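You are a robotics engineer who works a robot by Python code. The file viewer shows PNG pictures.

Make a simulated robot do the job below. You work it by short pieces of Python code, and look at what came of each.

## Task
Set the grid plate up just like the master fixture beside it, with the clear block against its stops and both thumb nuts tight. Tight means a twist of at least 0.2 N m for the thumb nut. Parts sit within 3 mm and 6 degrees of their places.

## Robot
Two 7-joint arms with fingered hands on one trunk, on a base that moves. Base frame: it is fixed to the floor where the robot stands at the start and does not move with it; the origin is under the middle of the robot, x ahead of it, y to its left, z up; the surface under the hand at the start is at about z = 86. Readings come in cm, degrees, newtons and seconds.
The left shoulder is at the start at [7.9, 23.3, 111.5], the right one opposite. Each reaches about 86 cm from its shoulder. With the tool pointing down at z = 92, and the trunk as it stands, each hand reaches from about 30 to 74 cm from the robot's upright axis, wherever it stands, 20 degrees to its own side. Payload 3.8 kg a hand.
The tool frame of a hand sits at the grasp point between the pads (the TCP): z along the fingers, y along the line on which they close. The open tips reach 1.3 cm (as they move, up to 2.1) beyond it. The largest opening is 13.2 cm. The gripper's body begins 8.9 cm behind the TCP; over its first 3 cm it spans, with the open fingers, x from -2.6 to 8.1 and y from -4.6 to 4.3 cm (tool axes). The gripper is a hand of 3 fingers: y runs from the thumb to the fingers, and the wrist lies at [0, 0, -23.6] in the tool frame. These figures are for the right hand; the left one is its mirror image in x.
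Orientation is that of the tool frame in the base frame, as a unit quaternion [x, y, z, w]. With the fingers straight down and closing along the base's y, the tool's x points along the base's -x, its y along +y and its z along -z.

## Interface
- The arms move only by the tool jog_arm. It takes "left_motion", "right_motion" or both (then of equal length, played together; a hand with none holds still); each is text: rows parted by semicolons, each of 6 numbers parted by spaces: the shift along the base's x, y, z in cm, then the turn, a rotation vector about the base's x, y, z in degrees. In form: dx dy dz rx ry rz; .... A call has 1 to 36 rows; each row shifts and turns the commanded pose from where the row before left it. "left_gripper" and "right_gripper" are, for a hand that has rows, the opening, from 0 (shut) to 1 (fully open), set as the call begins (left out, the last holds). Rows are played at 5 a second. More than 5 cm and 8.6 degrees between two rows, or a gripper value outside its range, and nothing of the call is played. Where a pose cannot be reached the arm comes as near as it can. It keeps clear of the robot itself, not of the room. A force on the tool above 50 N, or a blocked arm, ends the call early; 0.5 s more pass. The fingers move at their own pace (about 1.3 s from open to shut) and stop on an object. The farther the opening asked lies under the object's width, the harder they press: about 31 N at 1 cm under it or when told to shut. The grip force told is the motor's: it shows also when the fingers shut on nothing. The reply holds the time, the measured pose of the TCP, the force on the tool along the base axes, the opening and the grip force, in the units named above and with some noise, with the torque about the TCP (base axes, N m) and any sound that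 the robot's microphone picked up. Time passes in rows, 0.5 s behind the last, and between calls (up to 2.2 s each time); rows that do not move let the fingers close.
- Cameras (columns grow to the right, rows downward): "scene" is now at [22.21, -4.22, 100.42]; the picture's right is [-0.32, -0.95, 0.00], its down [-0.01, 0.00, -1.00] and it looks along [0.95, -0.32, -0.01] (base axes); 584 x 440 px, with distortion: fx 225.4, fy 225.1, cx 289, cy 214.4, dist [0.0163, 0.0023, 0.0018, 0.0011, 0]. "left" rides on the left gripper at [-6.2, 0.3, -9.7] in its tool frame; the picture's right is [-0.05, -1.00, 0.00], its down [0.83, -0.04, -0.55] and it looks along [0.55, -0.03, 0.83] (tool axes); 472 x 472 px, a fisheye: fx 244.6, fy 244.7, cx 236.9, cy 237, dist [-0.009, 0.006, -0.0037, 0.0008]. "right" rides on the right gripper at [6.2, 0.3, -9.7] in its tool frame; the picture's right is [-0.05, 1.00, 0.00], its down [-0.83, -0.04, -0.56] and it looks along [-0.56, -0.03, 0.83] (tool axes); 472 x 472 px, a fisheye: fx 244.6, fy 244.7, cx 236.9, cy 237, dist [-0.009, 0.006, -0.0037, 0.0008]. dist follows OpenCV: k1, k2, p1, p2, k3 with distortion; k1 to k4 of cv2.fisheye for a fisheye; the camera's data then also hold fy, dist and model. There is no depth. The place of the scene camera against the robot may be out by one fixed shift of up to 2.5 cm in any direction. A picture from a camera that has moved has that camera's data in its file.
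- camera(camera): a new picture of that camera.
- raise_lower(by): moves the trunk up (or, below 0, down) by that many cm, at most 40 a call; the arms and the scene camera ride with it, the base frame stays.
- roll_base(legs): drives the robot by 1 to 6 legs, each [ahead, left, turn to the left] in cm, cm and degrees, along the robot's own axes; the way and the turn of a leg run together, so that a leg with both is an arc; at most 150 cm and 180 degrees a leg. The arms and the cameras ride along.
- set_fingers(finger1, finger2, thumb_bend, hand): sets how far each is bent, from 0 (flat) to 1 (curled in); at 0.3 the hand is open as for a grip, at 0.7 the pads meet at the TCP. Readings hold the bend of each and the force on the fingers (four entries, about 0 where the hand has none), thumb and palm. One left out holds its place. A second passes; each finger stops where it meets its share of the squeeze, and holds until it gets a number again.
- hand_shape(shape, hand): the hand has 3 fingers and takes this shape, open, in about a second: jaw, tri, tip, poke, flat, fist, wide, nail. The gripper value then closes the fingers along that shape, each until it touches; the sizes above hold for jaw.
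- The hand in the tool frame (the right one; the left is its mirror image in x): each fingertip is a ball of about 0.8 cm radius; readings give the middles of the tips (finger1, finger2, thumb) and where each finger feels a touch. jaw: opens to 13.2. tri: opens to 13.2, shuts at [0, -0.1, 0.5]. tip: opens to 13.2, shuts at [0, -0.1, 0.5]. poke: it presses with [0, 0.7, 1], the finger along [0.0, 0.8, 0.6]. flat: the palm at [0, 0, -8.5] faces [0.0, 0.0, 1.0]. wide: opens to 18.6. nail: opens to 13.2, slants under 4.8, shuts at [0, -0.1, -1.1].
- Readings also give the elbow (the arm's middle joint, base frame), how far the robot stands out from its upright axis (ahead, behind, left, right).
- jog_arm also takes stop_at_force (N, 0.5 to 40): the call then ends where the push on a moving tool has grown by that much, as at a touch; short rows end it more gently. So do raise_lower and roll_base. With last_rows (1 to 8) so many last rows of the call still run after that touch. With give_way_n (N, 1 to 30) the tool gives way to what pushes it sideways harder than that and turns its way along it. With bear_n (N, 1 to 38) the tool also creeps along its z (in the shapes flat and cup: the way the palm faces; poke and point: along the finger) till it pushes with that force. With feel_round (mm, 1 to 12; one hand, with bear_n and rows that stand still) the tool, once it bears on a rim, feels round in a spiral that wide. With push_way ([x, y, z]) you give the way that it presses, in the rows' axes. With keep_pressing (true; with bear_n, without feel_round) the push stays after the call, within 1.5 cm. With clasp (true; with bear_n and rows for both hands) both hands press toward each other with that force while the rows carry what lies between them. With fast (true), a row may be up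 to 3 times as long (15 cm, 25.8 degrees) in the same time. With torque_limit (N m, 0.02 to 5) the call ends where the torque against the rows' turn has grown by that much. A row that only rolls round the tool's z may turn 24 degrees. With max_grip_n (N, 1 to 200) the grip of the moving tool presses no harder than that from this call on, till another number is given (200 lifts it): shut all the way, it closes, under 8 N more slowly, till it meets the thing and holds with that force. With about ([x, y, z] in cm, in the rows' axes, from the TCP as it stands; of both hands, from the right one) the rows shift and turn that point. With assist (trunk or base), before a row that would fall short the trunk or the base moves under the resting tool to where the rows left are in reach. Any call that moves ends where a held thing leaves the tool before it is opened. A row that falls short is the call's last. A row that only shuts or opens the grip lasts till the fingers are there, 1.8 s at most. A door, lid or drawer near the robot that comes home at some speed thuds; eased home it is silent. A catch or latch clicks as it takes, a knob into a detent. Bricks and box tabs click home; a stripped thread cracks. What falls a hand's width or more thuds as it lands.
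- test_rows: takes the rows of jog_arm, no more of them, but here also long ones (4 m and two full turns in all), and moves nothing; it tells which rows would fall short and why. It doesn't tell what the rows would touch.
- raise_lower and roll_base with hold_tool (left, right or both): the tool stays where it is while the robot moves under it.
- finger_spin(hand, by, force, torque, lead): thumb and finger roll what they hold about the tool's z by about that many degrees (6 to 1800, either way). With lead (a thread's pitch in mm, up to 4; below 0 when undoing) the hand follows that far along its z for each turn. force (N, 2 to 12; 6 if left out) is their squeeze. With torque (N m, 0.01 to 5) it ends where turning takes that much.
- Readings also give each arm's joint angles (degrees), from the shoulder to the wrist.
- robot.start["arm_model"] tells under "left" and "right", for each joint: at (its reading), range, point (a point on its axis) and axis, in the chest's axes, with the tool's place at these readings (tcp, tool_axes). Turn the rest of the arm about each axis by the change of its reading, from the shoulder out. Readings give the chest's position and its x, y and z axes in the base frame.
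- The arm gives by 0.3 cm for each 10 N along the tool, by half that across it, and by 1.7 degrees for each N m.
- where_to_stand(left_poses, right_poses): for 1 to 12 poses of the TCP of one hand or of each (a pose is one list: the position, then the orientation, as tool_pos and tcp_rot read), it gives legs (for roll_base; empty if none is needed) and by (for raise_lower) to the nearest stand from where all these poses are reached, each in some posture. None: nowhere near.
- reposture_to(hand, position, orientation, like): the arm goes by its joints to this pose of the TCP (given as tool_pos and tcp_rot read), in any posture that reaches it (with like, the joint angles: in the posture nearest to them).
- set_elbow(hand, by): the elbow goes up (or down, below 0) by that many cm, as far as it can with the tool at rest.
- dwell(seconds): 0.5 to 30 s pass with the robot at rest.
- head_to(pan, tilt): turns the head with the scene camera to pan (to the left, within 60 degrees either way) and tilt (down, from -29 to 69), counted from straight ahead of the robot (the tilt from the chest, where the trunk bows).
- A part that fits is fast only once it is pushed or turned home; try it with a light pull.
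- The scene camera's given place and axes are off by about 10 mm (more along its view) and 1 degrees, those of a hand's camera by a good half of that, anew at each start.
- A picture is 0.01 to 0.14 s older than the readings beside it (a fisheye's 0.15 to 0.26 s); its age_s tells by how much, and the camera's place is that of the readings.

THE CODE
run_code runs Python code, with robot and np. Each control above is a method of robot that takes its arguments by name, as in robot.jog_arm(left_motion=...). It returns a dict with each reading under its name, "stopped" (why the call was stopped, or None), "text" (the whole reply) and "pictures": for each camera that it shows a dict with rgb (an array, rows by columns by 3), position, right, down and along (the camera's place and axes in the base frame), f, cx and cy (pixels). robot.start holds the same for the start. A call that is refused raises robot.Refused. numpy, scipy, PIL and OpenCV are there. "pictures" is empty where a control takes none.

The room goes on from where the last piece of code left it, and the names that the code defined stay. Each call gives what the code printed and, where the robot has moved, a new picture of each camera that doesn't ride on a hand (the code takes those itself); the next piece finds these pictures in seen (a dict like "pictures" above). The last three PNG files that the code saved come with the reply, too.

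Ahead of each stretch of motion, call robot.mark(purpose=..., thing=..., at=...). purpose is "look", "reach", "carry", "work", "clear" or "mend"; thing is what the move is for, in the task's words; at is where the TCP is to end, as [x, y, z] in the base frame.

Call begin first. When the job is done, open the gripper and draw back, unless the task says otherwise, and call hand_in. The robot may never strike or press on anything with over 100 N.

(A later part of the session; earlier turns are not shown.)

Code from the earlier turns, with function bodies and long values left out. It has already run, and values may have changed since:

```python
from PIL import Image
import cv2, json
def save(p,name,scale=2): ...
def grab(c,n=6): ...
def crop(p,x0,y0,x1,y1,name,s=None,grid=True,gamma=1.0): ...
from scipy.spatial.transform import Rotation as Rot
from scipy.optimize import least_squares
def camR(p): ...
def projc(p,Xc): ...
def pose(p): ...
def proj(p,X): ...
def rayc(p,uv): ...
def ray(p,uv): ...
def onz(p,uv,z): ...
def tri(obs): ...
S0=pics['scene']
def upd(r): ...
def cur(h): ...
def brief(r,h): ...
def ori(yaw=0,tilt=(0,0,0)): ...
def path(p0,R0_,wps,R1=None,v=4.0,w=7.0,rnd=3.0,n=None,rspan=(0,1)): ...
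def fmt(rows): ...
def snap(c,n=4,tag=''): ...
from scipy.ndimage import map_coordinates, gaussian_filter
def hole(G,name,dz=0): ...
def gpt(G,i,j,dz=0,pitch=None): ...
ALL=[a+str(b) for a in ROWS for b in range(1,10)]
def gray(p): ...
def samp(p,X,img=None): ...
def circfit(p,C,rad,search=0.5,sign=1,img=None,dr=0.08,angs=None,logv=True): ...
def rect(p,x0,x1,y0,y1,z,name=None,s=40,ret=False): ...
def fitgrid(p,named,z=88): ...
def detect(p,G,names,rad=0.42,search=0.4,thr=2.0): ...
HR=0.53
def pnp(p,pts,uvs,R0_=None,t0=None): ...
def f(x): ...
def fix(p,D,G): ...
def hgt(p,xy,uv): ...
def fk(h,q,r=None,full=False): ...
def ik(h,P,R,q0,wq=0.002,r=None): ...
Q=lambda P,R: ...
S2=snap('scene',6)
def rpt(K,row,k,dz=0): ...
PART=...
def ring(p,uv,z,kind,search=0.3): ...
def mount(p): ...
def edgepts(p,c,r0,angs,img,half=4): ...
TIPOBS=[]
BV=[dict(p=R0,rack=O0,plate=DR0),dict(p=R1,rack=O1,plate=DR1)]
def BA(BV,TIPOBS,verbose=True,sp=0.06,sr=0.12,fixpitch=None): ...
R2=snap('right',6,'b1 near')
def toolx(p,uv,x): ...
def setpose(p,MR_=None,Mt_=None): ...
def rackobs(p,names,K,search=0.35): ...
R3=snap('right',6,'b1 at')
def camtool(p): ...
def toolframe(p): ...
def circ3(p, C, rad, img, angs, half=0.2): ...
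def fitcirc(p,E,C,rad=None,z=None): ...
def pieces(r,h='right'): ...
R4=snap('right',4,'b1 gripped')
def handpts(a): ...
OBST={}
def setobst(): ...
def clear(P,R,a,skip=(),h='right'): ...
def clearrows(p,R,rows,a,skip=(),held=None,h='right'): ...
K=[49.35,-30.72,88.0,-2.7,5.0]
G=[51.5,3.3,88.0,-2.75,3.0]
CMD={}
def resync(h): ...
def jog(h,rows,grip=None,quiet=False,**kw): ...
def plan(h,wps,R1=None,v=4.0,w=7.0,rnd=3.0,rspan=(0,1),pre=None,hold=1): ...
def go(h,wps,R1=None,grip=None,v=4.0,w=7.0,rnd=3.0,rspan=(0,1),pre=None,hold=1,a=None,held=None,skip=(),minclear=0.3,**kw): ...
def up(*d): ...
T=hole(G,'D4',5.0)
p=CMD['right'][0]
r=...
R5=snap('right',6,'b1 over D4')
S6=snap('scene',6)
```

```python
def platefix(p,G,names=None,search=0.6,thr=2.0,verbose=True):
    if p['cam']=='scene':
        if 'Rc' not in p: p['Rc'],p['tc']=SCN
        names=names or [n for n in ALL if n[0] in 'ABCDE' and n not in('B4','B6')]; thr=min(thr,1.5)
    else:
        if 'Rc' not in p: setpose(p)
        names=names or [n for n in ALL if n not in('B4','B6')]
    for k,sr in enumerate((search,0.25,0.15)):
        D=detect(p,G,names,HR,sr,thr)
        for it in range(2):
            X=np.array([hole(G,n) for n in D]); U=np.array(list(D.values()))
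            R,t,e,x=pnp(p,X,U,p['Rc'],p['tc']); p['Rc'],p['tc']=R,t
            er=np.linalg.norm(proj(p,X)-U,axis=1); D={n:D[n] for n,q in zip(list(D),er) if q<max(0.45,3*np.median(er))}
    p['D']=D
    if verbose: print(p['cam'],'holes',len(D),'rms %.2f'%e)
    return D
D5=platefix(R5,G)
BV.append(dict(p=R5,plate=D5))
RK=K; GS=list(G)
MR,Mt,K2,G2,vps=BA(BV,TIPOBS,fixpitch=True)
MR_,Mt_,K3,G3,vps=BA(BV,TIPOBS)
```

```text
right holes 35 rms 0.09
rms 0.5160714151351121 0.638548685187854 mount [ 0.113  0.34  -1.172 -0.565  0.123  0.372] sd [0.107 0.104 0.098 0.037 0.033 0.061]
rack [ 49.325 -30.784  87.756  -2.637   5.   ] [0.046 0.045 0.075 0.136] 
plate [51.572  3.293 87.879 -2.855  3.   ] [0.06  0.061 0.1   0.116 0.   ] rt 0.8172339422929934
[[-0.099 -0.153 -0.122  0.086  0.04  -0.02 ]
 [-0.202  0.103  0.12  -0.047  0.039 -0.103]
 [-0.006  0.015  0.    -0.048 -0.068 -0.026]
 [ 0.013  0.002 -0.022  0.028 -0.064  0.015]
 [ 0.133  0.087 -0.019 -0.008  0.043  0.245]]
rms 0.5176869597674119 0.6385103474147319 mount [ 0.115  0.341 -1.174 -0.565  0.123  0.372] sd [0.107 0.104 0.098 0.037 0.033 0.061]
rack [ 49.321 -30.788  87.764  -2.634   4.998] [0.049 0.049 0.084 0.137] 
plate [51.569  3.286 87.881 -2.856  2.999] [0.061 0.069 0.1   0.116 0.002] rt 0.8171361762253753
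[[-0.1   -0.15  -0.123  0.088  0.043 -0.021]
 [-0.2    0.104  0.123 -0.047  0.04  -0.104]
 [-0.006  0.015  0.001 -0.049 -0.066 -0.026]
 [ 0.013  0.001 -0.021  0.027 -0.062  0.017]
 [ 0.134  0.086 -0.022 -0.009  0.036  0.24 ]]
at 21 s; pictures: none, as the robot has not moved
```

```python
GS_L=[50.744,3.483,87.849,-2.981,3.0]
# scene camera in the frame of G
def reframe(R,t,Ga,Gb):
    Rz=Rot.from_euler('z',Gb[3]-Ga[3],degrees=True).as_matrix(); return Rz@R,Rz@(t-np.array(Ga[:3]))+np.array(Gb[:3])
SCN=reframe(camR(S6)@camR(S0).T@S0['Rc'],np.array(S6['position'])+S0['tc']-S0['position'],GS_L,G)
platefix(S2,G); SCN=(S2['Rc'],S2['tc']); print(SCN[1]); platefix(S6,G); print(S6['tc'])
MODEL={'b':dict(seg=[(0.5,-1.0,0),(1.0,0,2.0)],circ=[(1.0,2.0,'top'),(1.0,0,'bot'),(0.5,-1.0,'bot')],H=2.0),
       'g':dict(seg=[(0.5,-1.0,0),(1.0,0,5.0)],circ=[(1.0,5.0,'top'),(1.0,0,'bot'),(0.5,-1.0,'bot')],H=5.0),
       'r':dict(seg=[(0.5,-1.0,0),(0.9,0,5.85)],circ=[(0.9,5.85,'far'),(0.9,0,'bot'),(0.5,-1.0,'bot')],H=6.0)}
def axes(a):
    a=a/np.linalg.norm(a); u=np.cross(a,[0,1,0]); u/=np.linalg.norm(u); return u,np.cross(a,u),a
def modelpts(M,c,a,cam):
    # returns 3D points and the outward directions
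    u,v,a=axes(a); P=[];N=[];ID=[]
    for i,(rad,z0,z1) in enumerate(M['seg']):
        w=cam-c; w=w-a*(w@a); d=np.linalg.norm(w); w/=d; s=np.cross(a,w); ca=rad/d; sa=np.sqrt(1-ca*ca)
        for sg in(1,-1):
            n=ca*w+sg*sa*s
            for z in np.linspace(z0+0.18,z1-0.18,max(3,int((z1-z0)*4))): P.append(c+a*z+rad*n); N.append(n); ID.append(i)
    for j,(rad,z,kind) in enumerate(M['circ']):
        w=cam-c; w=w-a*(w@a); w/=np.linalg.norm(w); s=np.cross(a,w)
        an={'top':np.arange(0,360,10),'bot':np.arange(-70,71,10),'far':np.arange(110,251,10)}[kind]
        for t in np.radians(an):
            n=np.cos(t)*w+np.sin(t)*s; P.append(c+a*z+rad*n); N.append(-np.sin(t)*w+np.cos(t)*s); ID.append(100+j)
    for j,(rad,z) in enumerate(M.get('sph',[])):
        cc=c+a*z; w=cam-cc; d=np.linalg.norm(w); e1,e2,w=axes(w); ca=rad/d
        for t in np.radians(np.arange(0,360,12)):
            n=ca*w+np.sqrt(1-ca*ca)*(np.cos(t)*e1+np.sin(t)*e2); P.append(cc+rad*n); N.append(n); ID.append(50+j)
    return np.array(P),np.array(N),np.array(ID)
def occluded(P,cam,sph,M,c,a,skip=()):
    occ=np.zeros(len(P),bool); V=cam-P; L=np.linalg.norm(V,axis=1); V=V/L[:,None]
    if sph is not None:
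        W,Rr=sph; D=W[None]-P[:,None]; s=np.clip((D*V[:,None]).sum(2),0,None)
        occ|=(np.linalg.norm(D-s[...,None]*V[:,None],axis=2)<Rr[None]+0.06).any(1)
    a=a/np.linalg.norm(a)
    s=np.arange(0.1,12,0.1); Q=P[:,None]+V[:,None]*s[None,:,None]-c; z=Q@a; rr=np.linalg.norm(Q-z[...,None]*a,axis=2)
    for rad,z0,z1 in M['seg']: occ|=((z>z0-0.0)&(z<z1-0.03)&(rr<rad-0.04)).any(1)
    for rad,z0 in M.get('sph',[]): occ|=(np.hypot(z-z0,rr)<rad-0.04).any(1)
    s=np.arange(0.1,30,0.15); Q=P[:,None]+V[:,None]*s[None,:,None]
    for n,(cc,rad,top) in OBST.items():
        if n not in skip: occ|=((np.hypot(Q[...,0]-cc[0],Q[...,1]-cc[1])<rad+0.12)&(Q[...,2]<top+0.1)&(s[None]<L[:,None])).any(1)
    return occ
def toolpose(p):
    Rt=p['Rc']@MR.T; return p['tc']-Rt@Mt,Rot.from_matrix(Rt)
def handsph(p):
    tp,tR=toolpose(p); tips=p['tips']; P=[];Rr=[]
    for k,tip in enumerate(tips):
        a=abs(tip[1]); sg=np.sign(tip[1]); x=[1.2,-1.2,0][k]
        dy=np.interp(a,[0.8,1.25,2.6,7.4],[2.3,2.7,3.8,6.8])-(0.35 if k==2 else 0); py=np.interp(a,[0.8,1.25,2.6,4,7.4],[3.7,4.0,4.8,5.5,5.9])
        ch=np.array([[*tip,0.86],[x,sg*dy,-1.65+tip[2]-0.5,1.0],[x,sg*py,-4.6,1.1],[x,sg*2.7,-8.9,1.3]])
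        for i in range(3):
            for t in np.linspace(0,1,9): c=ch[i]*(1-t)+ch[i+1]*t; P.append(c[:3]); Rr.append(c[3])
    return tR.apply(P)+tp,np.array(Rr)
def smooth(p):
    if 'sq' not in p:
        from scipy.ndimage import spline_filter
        p['sq']=[spline_filter(np.sqrt(p['fl'][...,k]+4)*10,order=3) for k in range(3)]
    return p['sq']
def findedge(p,uv,nn,half):
    s=np.arange(-half-0.6,half+0.61,0.1); P=uv[:,None]+nn[:,None]*s[None,:,None]
    v=np.stack([map_coordinates(ch,[P[...,1],P[...,0]],order=3,prefilter=False,mode='nearest') for ch in smooth(p)],2)
    g=np.linalg.norm(v[:,12:]-v[:,:-12],axis=2); ss=s[6:-6]; k=(g*np.exp(-0.5*(ss/(half*1.2))**2)).argmax(1)
    for it in range(6):
        i=np.arange(len(k)); kp=np.minimum(k+1,len(ss)-1); km=np.maximum(k-1,0)
        k=np.where(g[i,kp]>g[i,k],kp,np.where(g[i,km]>g[i,k],km,k))
    ok=(k>0)&(k<len(ss)-1); return ss[k],g[np.arange(len(k)),k]*ok
def fitpart(M,views,c0,a0,sph=None,prior=None,halves=(5,3,2,1.5),skip=(),show=None,gmin=7,tiltsd=6):
    x=np.r_[c0,a0[0]/a0[2],a0[1]/a0[2]]; x00=x.copy()
    for half in halves:
        c,a=x[:3],np.r_[x[3:],1]; obs=[]
        for p in views:
            cam=pose(p)[1]; P,N,ID=modelpts(M,c,a,cam); ok=~occluded(P,cam,sph,M,c,a,skip)
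            uv=proj(p,P); d=proj(p,P+0.01*N)-uv; d/=np.linalg.norm(d,axis=1)[:,None]
            nn=np.where((ID>=100)[:,None],np.c_[-d[:,1],d[:,0]],d)
            hh=half if p['cam']!='scene' else max(1.3,half*0.5)
            s,g=findedge(p,uv,nn,hh); ok&=g>gmin
            obs.append((p,ok,uv+nn*s[:,None],nn,np.minimum(g/25,1)))
        def f(x):
            o=[]
            for p,ok,e,nn,w in obs:
                P,N,ID=modelpts(M,x[:3],np.r_[x[3:],1],pose(p)[1]); o.append((((proj(p,P)-e)*nn).sum(1)*w)[ok]/0.3)
            o.append((x[3:]-x00[3:])/np.radians(tiltsd)); o.append((x[:3]-x00[:3])/0.6)
            if prior: o.append(prior(x[:3],np.r_[x[3:],1]/np.linalg.norm(np.r_[x[3:],1])))
            return np.concatenate(o)
        s=least_squares(f,x,loss='cauchy',f_scale=1.5 if half<3 else 4); x=s.x
    c,a=x[:3],np.r_[x[3:],1]/np.linalg.norm(np.r_[x[3:],1])
    sd=np.sqrt(np.diag(np.linalg.inv(s.jac.T@s.jac)))
    if show:
        ims=[]
        for p,ok,e,nn,w in obs:
            P,N,ID=modelpts(M,c,a,pose(p)[1]); uv=proj(p,P); m=(uv.min(0)+uv.max(0))/2; hw=int((uv.max(0)-uv.min(0)).max()/2*1.5+4)
            x0,y0=int(m[0]-hw),int(m[1]-hw); sc=640/(2*hw)
            A=np.array([[sc,0,(-x0+0.5)*sc-0.5],[0,sc,(-y0+0.5)*sc-0.5]]); im=cv2.warpAffine((255*(p['fl']/255)**0.8).astype(np.uint8),A,(640,640),flags=cv2.INTER_CUBIC)
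            for q,o,ee in zip(uv,ok,e):
                cv2.circle(im,tuple(int(round(z)) for z in A@[*q,1]),2,(255,255,0) if o else (255,0,255),-1)
                if o: cv2.circle(im,tuple(int(round(z)) for z in A@[*ee,1]),1,(255,0,0),-1)
            ims.append(im)
        Image.fromarray(np.concatenate(ims,1)).save(show)
    return c,a,sd,[int(o[1].sum()) for o in obs],np.median(np.abs(s.fun))*0.3
tp,tR=toolpose(R5); print('tool in plate frame',tp,(tR*ori(42).inv()).as_rotvec(degrees=True),'read',R5['tp'])
c0=tp+tR.apply([0,0.25,1.6]); a0=tR.apply([0,0.07,-1])
for vs in([R5],[R5,S6]):
    c,a,sd,n,e=fitpart(MODEL['b'],vs,c0,a0,handsph(R5),show='a.png')
    print('shoulder',c,'axis',a,'sd',sd,n,e,'in tool',tR.inv().apply(c-tp),tR.inv().apply(a),'pin-hole',c-a-hole(G,'D4'))
```

```text
scene holes 37 rms 0.09
[ 22.407  -2.342 101.221]
scene holes 37 rms 0.08
[ 22.425  -2.344 101.24 ]
tool in plate frame [52.976  6.281 93.447] [-0.052 -0.343 -0.076] read [53.06  6.23 93.08]
shoulder [52.837  6.456 91.923] axis [-0.048  0.021  0.999] sd [0.028 0.013 0.034 0.01  0.005] [32] 0.08290884308134049 in tool [-0.008  0.23   1.523] [ 0.018  0.043 -0.999] pin-hole [-0.257  0.21   2.925]
shoulder [52.806  6.445 91.973] axis [-0.043  0.019  0.999] sd [0.024 0.009 0.017 0.01  0.005] [33, 37] 0.1335552734594995 in tool [0.023 0.243 1.473] [ 0.015  0.039 -0.999] pin-hole [-0.293  0.201  2.974]
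at 21 s; pictures: a.png
```

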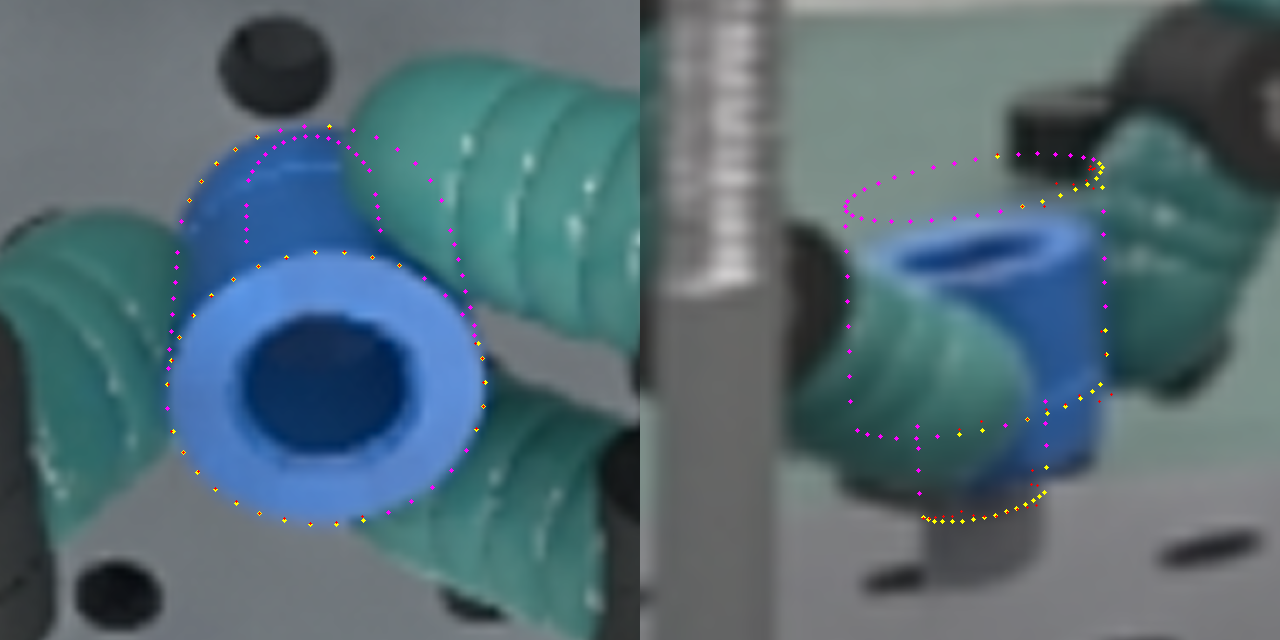

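```python
print(proj(S6,tR.apply(R5['tips'])+tp), 'seen ~(136,292),(154,284.5)')
print(proj(S6,R5['tR'].apply(R5['tips'])+R5['tp']))
print('stud4',hgt(S6,hole(G,'B4'),(119,250)),hgt(R5,hole(G,'B4'),(389,168.5)),tri([(S6,(119.5,250.5)),(R5,(389,168.5))]),hole(G,'B4'))
print(R5['age_s'],S6['age_s'],camtool(R5)[0])
R5b=snap('right',4); platefix(R5b,G); print(toolpose(R5b)[0],R5b['age_s'],R5b['position'],R5['position'])
S6b=snap('scene',4); crop(S6b,100,255,180,315,'b.png')
print(np.abs(R5b['fl']-R5['fl']).mean(),np.abs(S6b['fl']-S6['fl']).mean())
```

```text
[[135.154 285.687]
 [126.575 281.993]
 [153.52  278.568]] seen ~(136,292),(154,284.5)
[[135.909 288.772]
 [127.362 284.916]
 [154.171 281.299]]
stud4 (np.float64(9.63), 0.03) (np.float64(9.67), -0.01) (array([47.148,  6.526, 97.603]), [array([-0.3, -0.2]), array([-1. , -0.8])]) [47.149  6.512 88.   ]
0.251 0.03 [53.078  6.207 93.072]
right holes 35 rms 0.09
[52.977  6.281 93.446] 0.251 [ 48.21   2.3  102.75] [ 48.21   2.3  102.75]
1.7456025 0.39490512
at 21 s; pictures: b.png
```

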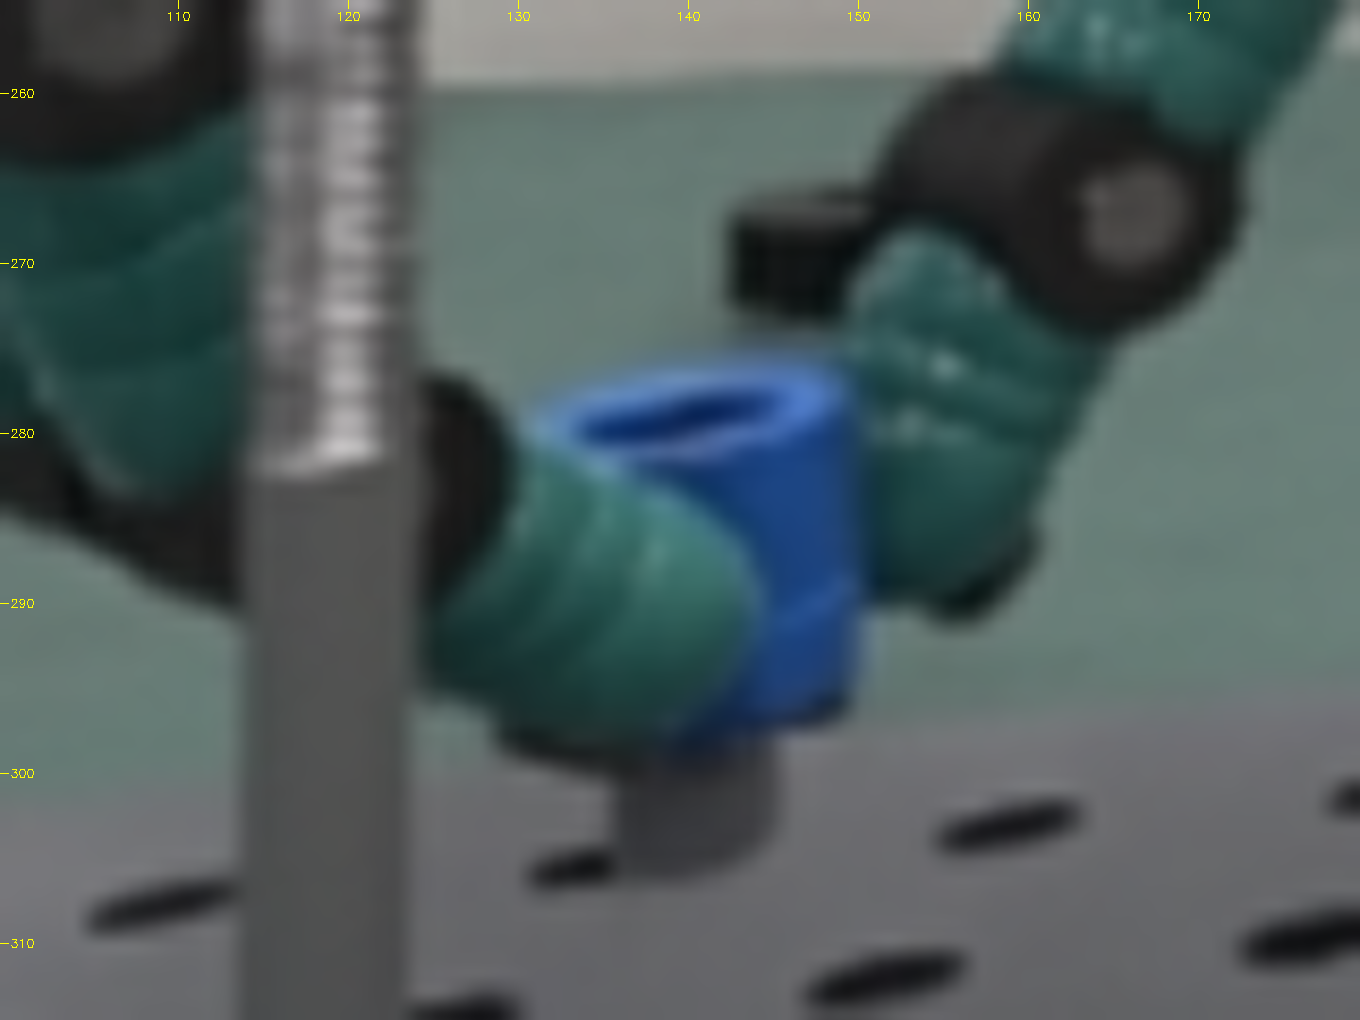

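```python
r=upd(robot.dwell(seconds=0.5)); brief(r,'right')
G=[51.57,3.29,88.2,-2.85,3.0]; SCN=reframe(*SCN,[51.5,3.3,88.0,-2.75],G)
for n in('B4','B6'): OBST['stud'+n]=(hole(G,n),0.4,G[2]+9.6)
R5=snap('right',4); S6=snap('scene',6); D5=platefix(R5,G); platefix(S6,G)
BV[-1]=dict(p=R5,plate=D5); BV=[b for b in BV if b['p'] is not R2]; GS=list(G)
MR,Mt,K2,G2,vps=BA(BV,TIPOBS,fixpitch=True)
tp,tR=toolpose(R5); print('tool in plate frame',tp,(tR*ori(42).inv()).as_rotvec(degrees=True),'read',R5['tp'])
print(proj(S6,tR.apply(R5['tips'])+tp))
c0=tp+tR.apply([0,0.25,1.55]); a0=tR.apply([0,0.05,-1])
for vs in([R5],[R5,S6]):
    c,a,sd,n,e=fitpart(MODEL['b'],vs,c0,a0,handsph(R5),show='a.png')
    print('shoulder',c,'axis',a,'sd',sd,n,e,'in tool',tR.inv().apply(c-tp),tR.inv().apply(a),'pin-hole',c-a-hole(G,'D4'))
```

```text
t 21.2 stopped: None | pos [53.06  6.23 93.07] z [-0.003  0.001 -1.   ] y [-0.667  0.745  0.003] | F [-0.3, 0.3, -0.8] T [0.0, 0.02, -0.03] | w 0.99 g 19.1 | J [123.1, 27.1, -82.0, 69.9, -77.6, 87.8, 116.9]
right holes 32 rms 0.07
scene holes 37 rms 0.09
rms 0.5003257064787919 0.6323821289967315 mount [-0.098  0.366 -1.146 -0.529  0.113  0.398] sd [0.095 0.098 0.098 0.036 0.031 0.061]
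rack [ 49.334 -30.762  87.85   -2.74    5.   ] [0.05  0.046 0.08  0.147] 
plate [51.558  3.211 88.173 -2.845  3.   ] [0.06  0.057 0.079 0.118 0.   ] rt 0.8195152392742605
[[ 0.05  -0.076 -0.153  0.038  0.019  0.027]
 [-0.083  0.082  0.106 -0.059  0.031 -0.072]
 [ 0.015 -0.009 -0.026  0.033 -0.03   0.086]
 [-0.03  -0.02   0.011 -0.015 -0.021 -0.036]]
tool in plate frame [53.056  6.288 93.06 ] [ 0.033  0.122 -0.158] read [53.06  6.23 93.07]
[[134.901 290.943]
 [126.325 287.086]
 [153.294 283.466]]
shoulder [52.884  6.455 91.551] axis [-0.033  0.018  0.999] sd [0.023 0.012 0.033 0.008 0.005] [35] 0.09781549673780754 in tool [0.015 0.236 1.51 ] [ 0.014  0.038 -0.999] pin-hole [-0.301  0.225  2.352]
shoulder [52.901  6.463 91.526] axis [-0.037  0.02   0.999] sd [0.017 0.007 0.01  0.007 0.004] [34, 50] 0.10911356111009302 in tool [-0.003  0.23   1.535] [ 0.015  0.041 -0.999] pin-hole [-0.28   0.231  2.327]
at 21 s; pictures: scene, a.png
```

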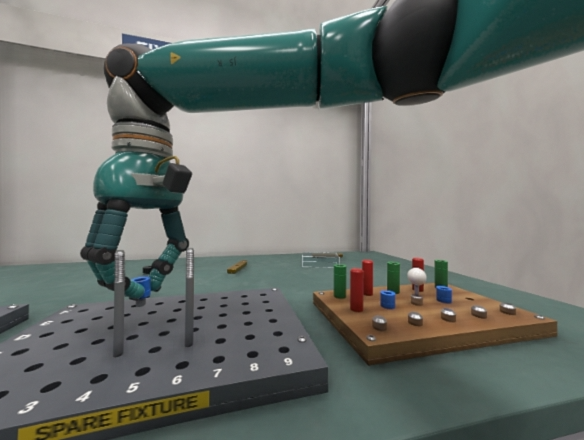

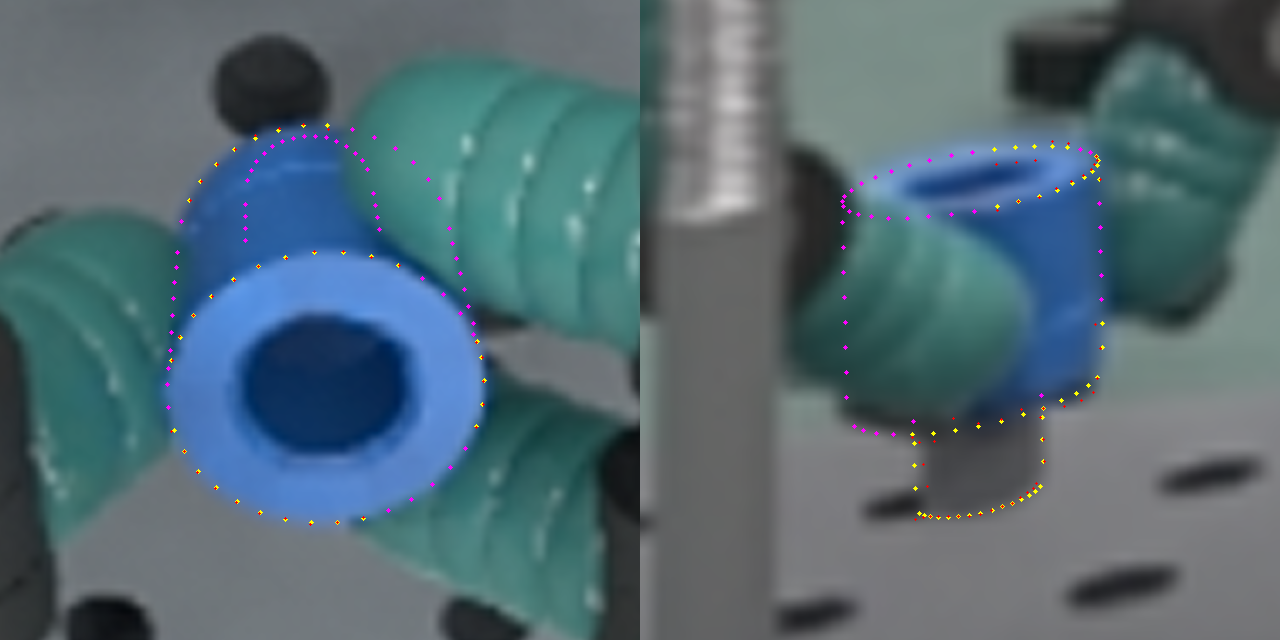

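```python
def delta(tp,c,a,target,gap,pin=1.0,frac=1.0):
    ax=np.cross(a,[0,0,1]); Rd=Rot.from_rotvec(ax/max(np.linalg.norm(ax),1e-9)*np.arccos(np.clip(a[2],-1,1))*frac)
    tip=c-a*pin; new=np.array(target)+[0,0,gap]+Rd.apply(tp-tip)
    return new-tp,Rd
def rel(h,d,Rd=None,v=1.0,hold=0,**kw):
    p,R=CMD[h]; return go(h,[p+d],R if Rd is None else Rd*R,v=v,w=3,hold=hold,**kw)
def settle(): return upd(robot.dwell(seconds=0.5))
HELD={}
def measure(kind,target,guess=None,show='a.png',scene=True,h='right',skip=(),halves=(5,3,2,1.5),tiltsd=6,prior=None):
    Rv=snap(h,4); platefix(Rv,G,verbose=False); tp,tR=toolpose(Rv); vs=[Rv]
    if scene:
        Sv=snap('scene',5); platefix(Sv,G,verbose=False,search=0.3); vs.append(Sv)
    ct,at=guess if guess is not None else HELD['t']
    M=MODEL[kind]; sph=handsph(Rv)
    c,a,sd,n,e=fitpart(M,vs,tp+tR.apply(ct),tR.apply(at),sph,show=show,skip=skip,halves=halves,tiltsd=tiltsd,prior=(lambda c,a:prior(tR.inv().apply(c-tp),tR.inv().apply(a))) if prior else None)
    HELD['t']=(tR.inv().apply(c-tp),tR.inv().apply(a)); HELD['v']=vs
    print('holes',len(Rv['D']),'tool',tp,'read-tool',Rv['tp']-tp,'| in tool',*HELD['t'],'| n',n,'e %.2f'%e,'sd',sd)
    print('axis tilt deg',np.degrees(a[:2]),'PIN TIP - target',c-a-np.array(target))
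    return tp,c,a
HELD['t']=(tR.inv().apply(c-tp),tR.inv().apply(a))
d,Rd=delta(tp,c,a,hole(G,'D4'),0.35); print(d,Rd.as_rotvec(degrees=True))
r=rel('right',d,Rd,v=0.8); settle()
tp,c,a=measure('b',hole(G,'D4'))
```

```text
[ 0.373 -0.281 -1.986] [ 1.138  2.111 -0.   ]
t 22.3 stopped: None | pos [53.6   5.88 90.97] z [-0.035  0.019 -0.999] y [-0.67   0.742  0.037] | F [-0.4, 0.2, 0.1] T [0.02, -0.05, 0.0] | w 0.99 g 19.6 | J [120.8, 26.9, -82.1, 68.3, -77.4, 86.7, 114.7]
   >> right joints allow a turn about the tool's z of: [60.0, -280.0]
holes 29 tool [53.442  5.987 91.145] read-tool [-0.072 -0.187 -0.045] | in tool [-0.067  0.197  1.629] [ 0.023  0.056 -0.998] | n [31, 50] e 0.26 sd [0.022 0.011 0.014 0.01  0.006]
axis tilt deg [-1.044  0.395] PIN TIP - target [ 0.102 -0.007  0.324]
at 23 s; pictures: scene, a.png
```

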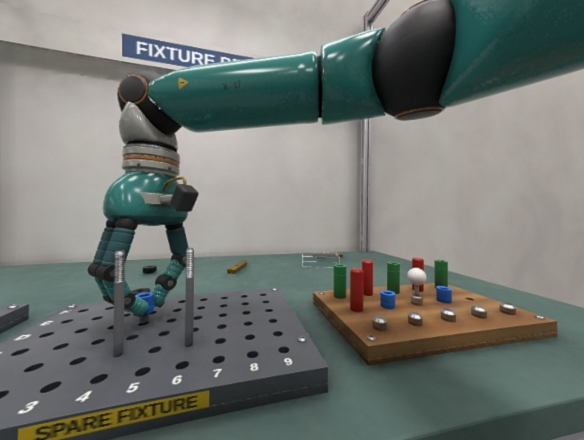

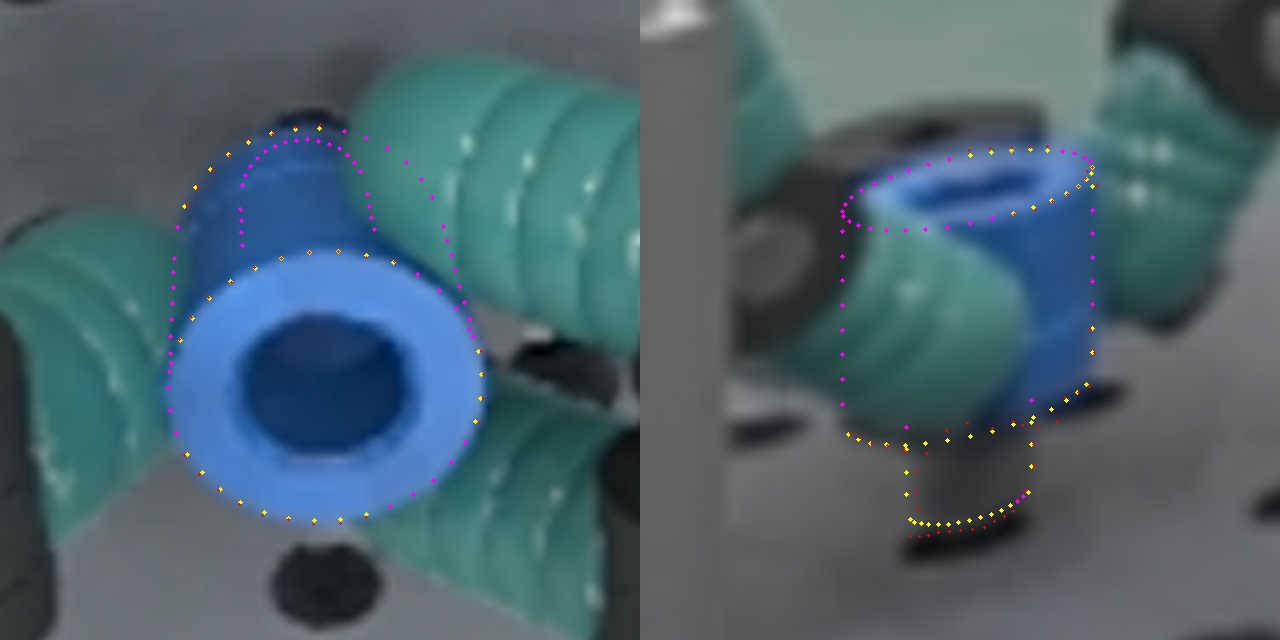

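```python
HELD['t']=(np.array([-0.003,0.23,1.535]),np.array([0.015,0.041,-0.999]))
tp,tR=toolpose(HELD['v'][0]); c=tp+tR.apply(HELD['t'][0]); a=tR.apply(HELD['t'][1]); e=c-a-hole(G,'D4'); print(e,np.degrees(a[:2]))
rows=[[-e[0]/2,-e[1]/2,-0.15,0,0,0]]*2+up(-0.15,-0.15,-0.2,-0.25,-0.2)
rest=e[2]+1.0+0.05-1.25; rows+=up(-rest/2,-rest/2)+up(0,0)
r=jog('right',rows,stop_at_force=4); pieces(r)
R6=snap('right',4); S7=snap('scene',5); platefix(R6,G); print(toolpose(R6)[0])
crop(R6,150,150,330,300,'a.png',s=5); crop(S7,105,270,185,340,'b.png',s=10)
```

```text
[ 0.02  -0.021  0.42 ] [-0.143  0.045]
t 25.2 stopped: None | pos [53.47  6.   89.66] z [-0.035  0.023 -0.999] y [-0.666  0.745  0.04 ] | F [-0.3, -0.8, 3.6] T [-0.06, -0.04, -0.01] | w 1.01 g 20.8 | J [120.8, 26.6, -84.1, 68.6, -76.9, 84.6, 114.9]
   >> right joints allow a turn about the tool's z of: [60.0, -280.0]
tips [[1.22, 1.34, 0.38], [-1.21, 1.16, 0.36], [0.03, -1.23, 0.45]] ff [10.3, 10.8, 0.0, 0.0, 20.4, 0.0] touch [[0.69, 0.95, 0.45], [-0.71, 0.79, 0.53], [-0.03, -0.7, 0.64]] meanF [0.33, -0.86, 3.02]
right holes 26 rms 0.11
[53.441  6.09  89.699]
at 25 s; pictures: scene, a.png, b.png
```

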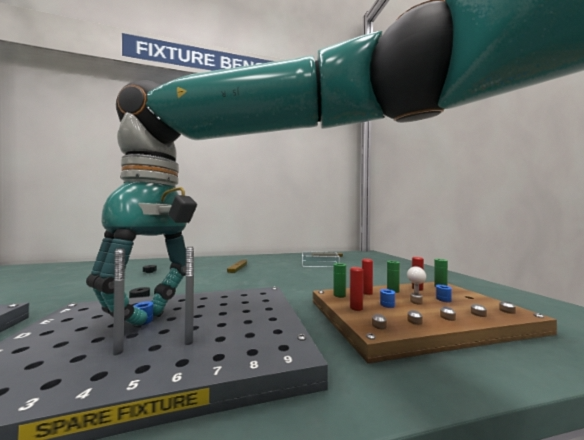

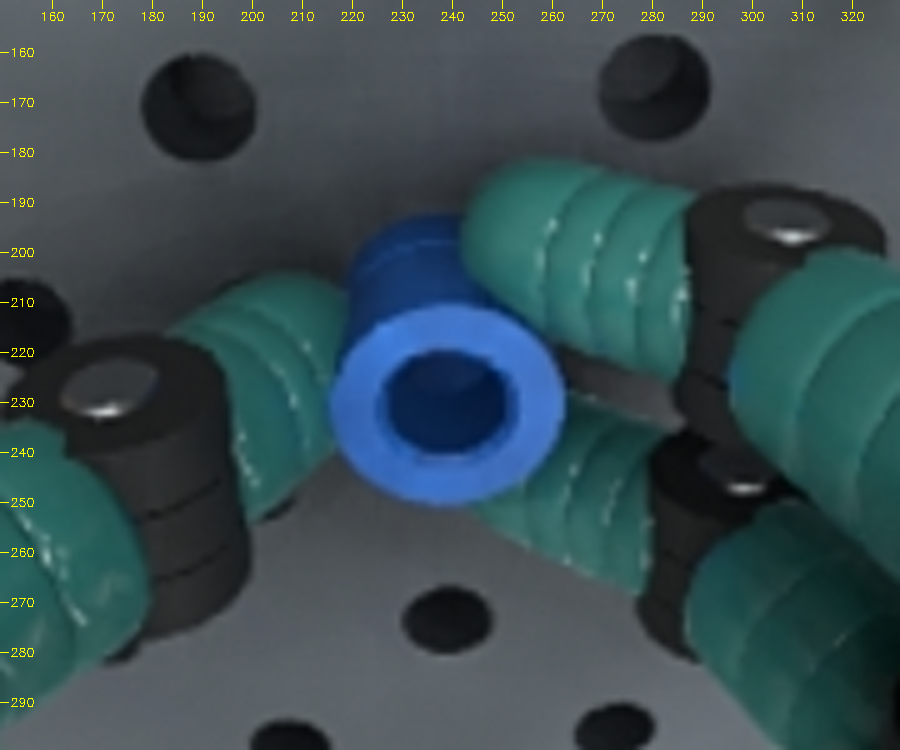

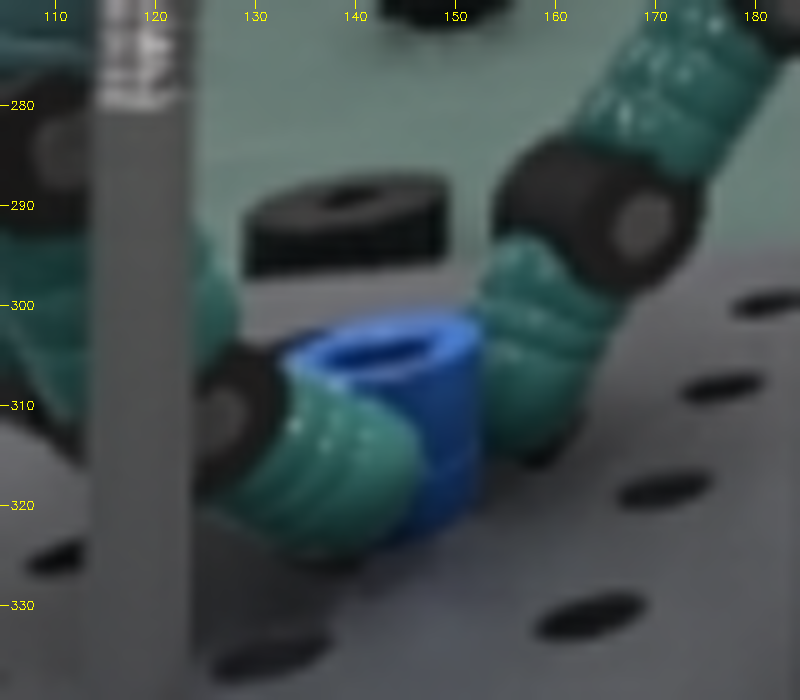

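```python
K=[49.33,-30.76,87.95,-2.74,5.0]
for n,(ro,k,hh) in PART.items():
    if n in OBST: OBST[n]=(rpt(K,ro,k),1.0 if n[0]!='r' else 0.9,K[2]+hh)
OBST['D4']=(hole(G,'D4'),1.0,G[2]+2)
def scan(P,a,skip,yaws=range(12,180,15),extra={}):
    old=dict(OBST); OBST.update(extra); o=[(y,)+clear(np.array(P),ori(y),a,skip) for y in yaws]; OBST.clear(); OBST.update(old)
    return ' '.join('%d:%.1f(%s)'%x for x in o)
for n,hz in(('b2',1.7),('b4',1.7),('r5',4.5),('r4',4.5),('r2',4.5),('g1',4),('g3',4),('g5',4)):
    print(n,scan(rpt(K,*PART[n][:2],hz),2.4,[n]))
print('ball',scan(rpt(K,1,3,4.7),2.6,['ball']))
ex={n:(hole(G,n),1.0,G[2]+2) for n in('D6','E5')}
for n in('D6','E5'): print(n,scan(hole(G,n,1.7),2.4,[n],extra=ex))
ex.update({n:(hole(G,n),0.9,G[2]+6) for n in('F4','F6','E3')})
for n in('F4','F6','E3'): print(n,scan(hole(G,n,4.5),2.3,[n],extra=ex))
ex.update({n:(hole(G,n),1.0,G[2]+5) for n in('A4','A6','E9')})
for n in('A4','A6','E9'): print(n,scan(hole(G,n,4),2.3,[n],extra=ex))
for n in('D4','D6','E5'): print('btn',n,scan(hole(G,n,3.6),2.0,[n],extra=ex))
for n in('A4','A6'): print('btn',n,scan(hole(G,n,6.6),2.0,[n],extra=ex))
```

```text
b2 12:-1.1(ball) 27:-1.1(ball) 42:0.1(ball) 57:0.5(n2) 72:-0.7(r2) 87:-1.1(r2) 102:-0.7(r2) 117:0.5(r2) 132:0.6(g3) 147:0.2(ball) 162:-0.9(ball) 177:-1.1(ball)
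b4 12:-1.1(r5) 27:-0.7(r5) 42:0.4(r5) 57:0.5(r4) 72:-0.7(r4) 87:-1.1(r4) 102:-0.7(r4) 117:0.5(r4) 132:0.0(ball) 147:-1.1(ball) 162:-1.1(ball) 177:-1.1(r5)
r5 12:1.8(b4) 27:1.7(r4) 42:1.4(r4) 57:0.8(g5) 72:0.2(g5) 87:-0.1(g5) 102:0.2(g5) 117:0.8(g5) 132:1.6(g5) 147:1.6(b4) 162:1.6(b4) 177:1.9(b4)
r4 12:-0.2(g5) 27:-0.1(g5) 42:0.4(g5) 57:1.2(g5) 72:1.4(r5) 87:1.8(ball) 102:1.2(ball) 117:1.0(ball) 132:0.5(g3) 147:-0.1(g3) 162:-0.2(g3) 177:-0.1(g5)
r2 12:-0.2(g3) 27:-0.1(g3) 42:0.4(g3) 57:1.1(ball) 72:1.2(ball) 87:1.8(ball) 102:1.6(b2) 117:1.2(g1) 132:0.5(g1) 147:-0.1(g1) 162:-0.2(g1) 177:-0.1(g3)
g1 12:-0.8(r2) 27:-0.6(r2) 42:0.4(r2) 57:1.3(r2) 72:2.0(r2) 87:2.7(r2) 102:3.2(r2) 117:2.5(r2) 132:1.6(r2) 147:0.6(r2) 162:-0.3(r2) 177:-0.7(r2)
g3 12:-0.8(r4) 27:-0.6(r4) 42:0.0(ball) 57:-0.8(ball) 72:-0.9(ball) 87:-0.5(ball) 102:-0.9(ball) 117:-0.8(ball) 132:0.1(ball) 147:-0.5(r2) 162:-0.8(r2) 177:-0.7(r4)
g5 12:-0.3(r4) 27:0.6(r4) 42:0.4(r5) 57:-0.5(r5) 72:-0.8(r5) 87:-0.3(r5) 102:-0.8(r5) 117:-0.6(r5) 132:0.4(r5) 147:-0.5(r4) 162:-0.8(r4) 177:-0.3(r4)
ball 12:1.7(b4) 27:1.6(r2) 42:1.3(r2) 57:0.8(g3) 72:0.2(g3) 87:-0.1(g3) 102:0.1(g3) 117:0.8(g3) 132:1.3(r4) 147:1.6(r4) 162:1.7(b2) 177:1.8(b4)
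D6 12:0.6(E5) 27:0.8(D4) 42:1.3(D4) 57:0.3(studB6) 72:-0.4(studB6) 87:0.2(studB6) 102:-0.4(studB6) 117:-0.3(E5) 132:-0.6(E5) 147:-0.3(E5) 162:0.3(E5) 177:0.9(D4)
E5 12:-0.7(D4) 27:-0.6(D4) 42:-0.2(D4) 57:-0.6(D4) 72:-0.7(D4) 87:-0.1(D4) 102:-0.7(D6) 117:-0.6(D6) 132:-0.2(D6) 147:-0.6(D6) 162:-0.7(D6) 177:-0.1(D6)
F4 12:-0.9(E3) 27:-1.0(E3) 42:-0.5(E3) 57:-1.0(E3) 72:-0.9(E3) 87:-0.1(E3) 102:0.7(E3) 117:1.3(E5) 132:1.2(F6) 147:0.5(F6) 162:0.3(F6) 177:0.7(F6)
F6 12:0.3(F4) 27:0.5(F4) 42:1.2(F4) 57:1.3(E5) 72:1.2(E5) 87:1.4(E5) 102:1.6(E5) 117:2.1(E5) 132:2.4(F4) 147:1.5(F4) 162:0.8(F4) 177:0.5(F4)
E3 12:0.2(F4) 27:-0.7(F4) 42:-1.0(F4) 57:-0.7(F4) 72:0.2(F4) 87:1.1(F4) 102:1.2(D4) 117:1.3(D4) 132:1.5(D4) 147:1.3(D4) 162:0.7(F4) 177:-0.1(F4)
A4 12:0.8(A6) 27:0.6(studB6) 42:0.9(studB4) 57:0.2(studB4) 72:-0.6(studB4) 87:-1.0(studB4) 102:-0.6(studB4) 117:0.2(studB4) 132:0.9(studB4) 147:0.6(A6) 162:0.4(A6) 177:0.7(studB6)
A6 12:0.4(A4) 27:0.5(A4) 42:0.9(studB6) 57:0.2(studB6) 72:-0.6(studB6) 87:-1.0(studB6) 102:-0.6(studB6) 117:0.2(studB6) 132:0.9(studB6) 147:0.6(studB4) 162:0.8(studB4) 177:0.6(A4)
E9 12:3.7(F6) 27:4.4(F6) 42:5.0(D6) 57:5.2(D6) 72:5.6(D6) 87:6.1(D6) 102:6.1(F6) 117:5.1(F6) 132:4.2(F6) 147:3.6(F6) 162:3.5(F6) 177:3.9(F6)
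btn D4 12:0.7(E3) 27:0.9(E5) 42:0.8(E5) 57:0.4(studB4) 72:-0.1(studB4) 87:0.3(F4) 102:-0.1(studB4) 117:-0.7(E3) 132:-1.1(E3) 147:-0.7(E3) 162:0.1(E3) 177:0.7(E5)
btn D6 12:1.0(E5) 27:1.5(E5) 42:1.5(studB6) 57:0.4(studB6) 72:-0.1(studB6) 87:0.3(F6) 102:-0.1(studB6) 117:0.4(studB6) 132:0.8(E5) 147:0.9(E5) 162:1.2(E5) 177:1.6(E5)
btn E5 12:0.2(F6) 27:-0.7(F6) 42:-1.1(F6) 57:-0.7(F6) 72:0.1(F6) 87:0.7(D4) 102:0.2(F4) 117:-0.7(F4) 132:-1.1(F4) 147:-0.7(F4) 162:0.1(F4) 177:-0.1(F6)
btn A4 12:1.4(studB6) 27:1.2(studB6) 42:0.8(studB4) 57:0.1(studB4) 72:-0.6(studB4) 87:-1.1(studB4) 102:-0.6(studB4) 117:0.1(studB4) 132:0.8(studB4) 147:1.4(studB4) 162:1.9(studB4) 177:1.2(studB6)
btn A6 12:1.9(studB6) 27:1.4(studB6) 42:0.8(studB6) 57:0.1(studB6) 72:-0.6(studB6) 87:-1.1(studB6) 102:-0.6(studB6) 117:0.1(studB6) 132:0.8(studB6) 147:1.2(studB4) 162:1.4(studB4) 177:1.4(studB6)
at 25 s; pictures: none, as the robot has not moved
```

```python
print(scan(rpt(K,1,2,1.75),2.4,['b2'],yaws=range(114,142,3)))
def release_rows(): return up(0.1,0,0.1,0.4,0.9)
def to_pick(name,P,yaw,opening=3.2,zsafe=99.5,off=0.25,pre=None,skip=(),minclear=0.25,via=None,rspan=(0.17,0.8),thing=None,slow=(0.9,0.6,0.35,0.15),v=4.5):
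    R=ori(yaw); T=np.array(P)-off*R.as_matrix()[:,1]; p0,R0_=CMD['right']
    pre=np.array(release_rows() if pre is None else pre,float); p1=p0+pre[:,:3].sum(0); sl=sum(slow)
    rows=np.r_[pre,path(p1,R0_,[(p1[0],p1[1],zsafe)]+(via or [])+[(T[0],T[1],zsafe-1.5),T+[0,0,sl]],R,v,7.5,3.0,rspan=rspan),up(*[-s for s in slow]),np.zeros((3,6))]
    c=clearrows(p0,R0_,rows,opening/2+0.8,[name]+list(skip)); print('rows',len(rows),'clear',c,robot.test_rows(right_motion=fmt(rows[:36]))['text'].split('\n')[0])
    if c[0]<minclear or len(rows)>36: print('NOT MOVED'); return None
    robot.mark(purpose="reach", thing=thing or name, at=list(map(float,T)))
    return jog('right',rows,grip=opening/13.2)
def look_pick(kind,name,P,off=0.25,show='a.png'):
    Rv=snap('right',4); setpose(Rv); tp,tR=toolpose(Rv)
    c,a,sd,n,e=fitpart(MODEL[kind+'0'],[Rv],np.array(P),np.array([0,0,1.]),handsph(Rv),prior=lambda c,a:[(c[2]-P[2])/0.06],show=show,skip=[name],tiltsd=0.5,halves=(6,4,2,1.5))
    ct=tR.inv().apply(c-tp); print('in tool',ct,'n',n,'e %.2f'%e,'sd',sd[:3],'c-P',c-P); return ct,Rv
for k in 'bgr': MODEL[k+'0']=dict(seg=MODEL[k]['seg'][1:],circ=MODEL[k]['circ'][:2])
r=to_pick('b2',rpt(K,1,2,1.75),126,skip=['D4'],thing='second blue standoff')
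if r: ct,Rv=look_pick('b','b2',rpt(K,1,2)); pieces(r); save(Rv,'b.png',2)
```

```text
114:0.2(r2) 117:0.5(r2) 120:0.6(n2) 123:0.6(n2) 126:0.7(n2) 129:0.7(g3) 132:0.7(g3) 135:0.7(g3) 138:0.7(g3) 141:0.6(ball)
rows 32 clear (0.49, 'g3', 28) every row is in reach
t 31.7 stopped: None | pos [ 49.19 -35.72  89.71] z [-0.007 -0.001 -1.   ] y [-0.806 -0.591  0.006] | F [0.5, -0.3, 0.2] T [0.01, 0.0, -0.02] | w 3.41 g 0.0 | J [100.6, 89.5, -75.3, 103.3, -80.3, 84.2, 1.1]
   >> right joints allow a turn about the tool's z of: [170.0, -170.0]
in tool [-0.061  0.099  1.759] n [66] e 0.10 sd [0.009 0.017 0.023] c-P [-0.029  0.024  0.002]
tips [[1.17, 2.37, 0.59], [-1.18, 2.4, 0.48], [0.03, -2.58, 0.41]] ff [0.1, 0.1, 0.1, 0.1, 0.0, 0.0] touch None meanF [0.06, -0.03, 0.19]
at 32 s; pictures: scene, a.png, b.png
```

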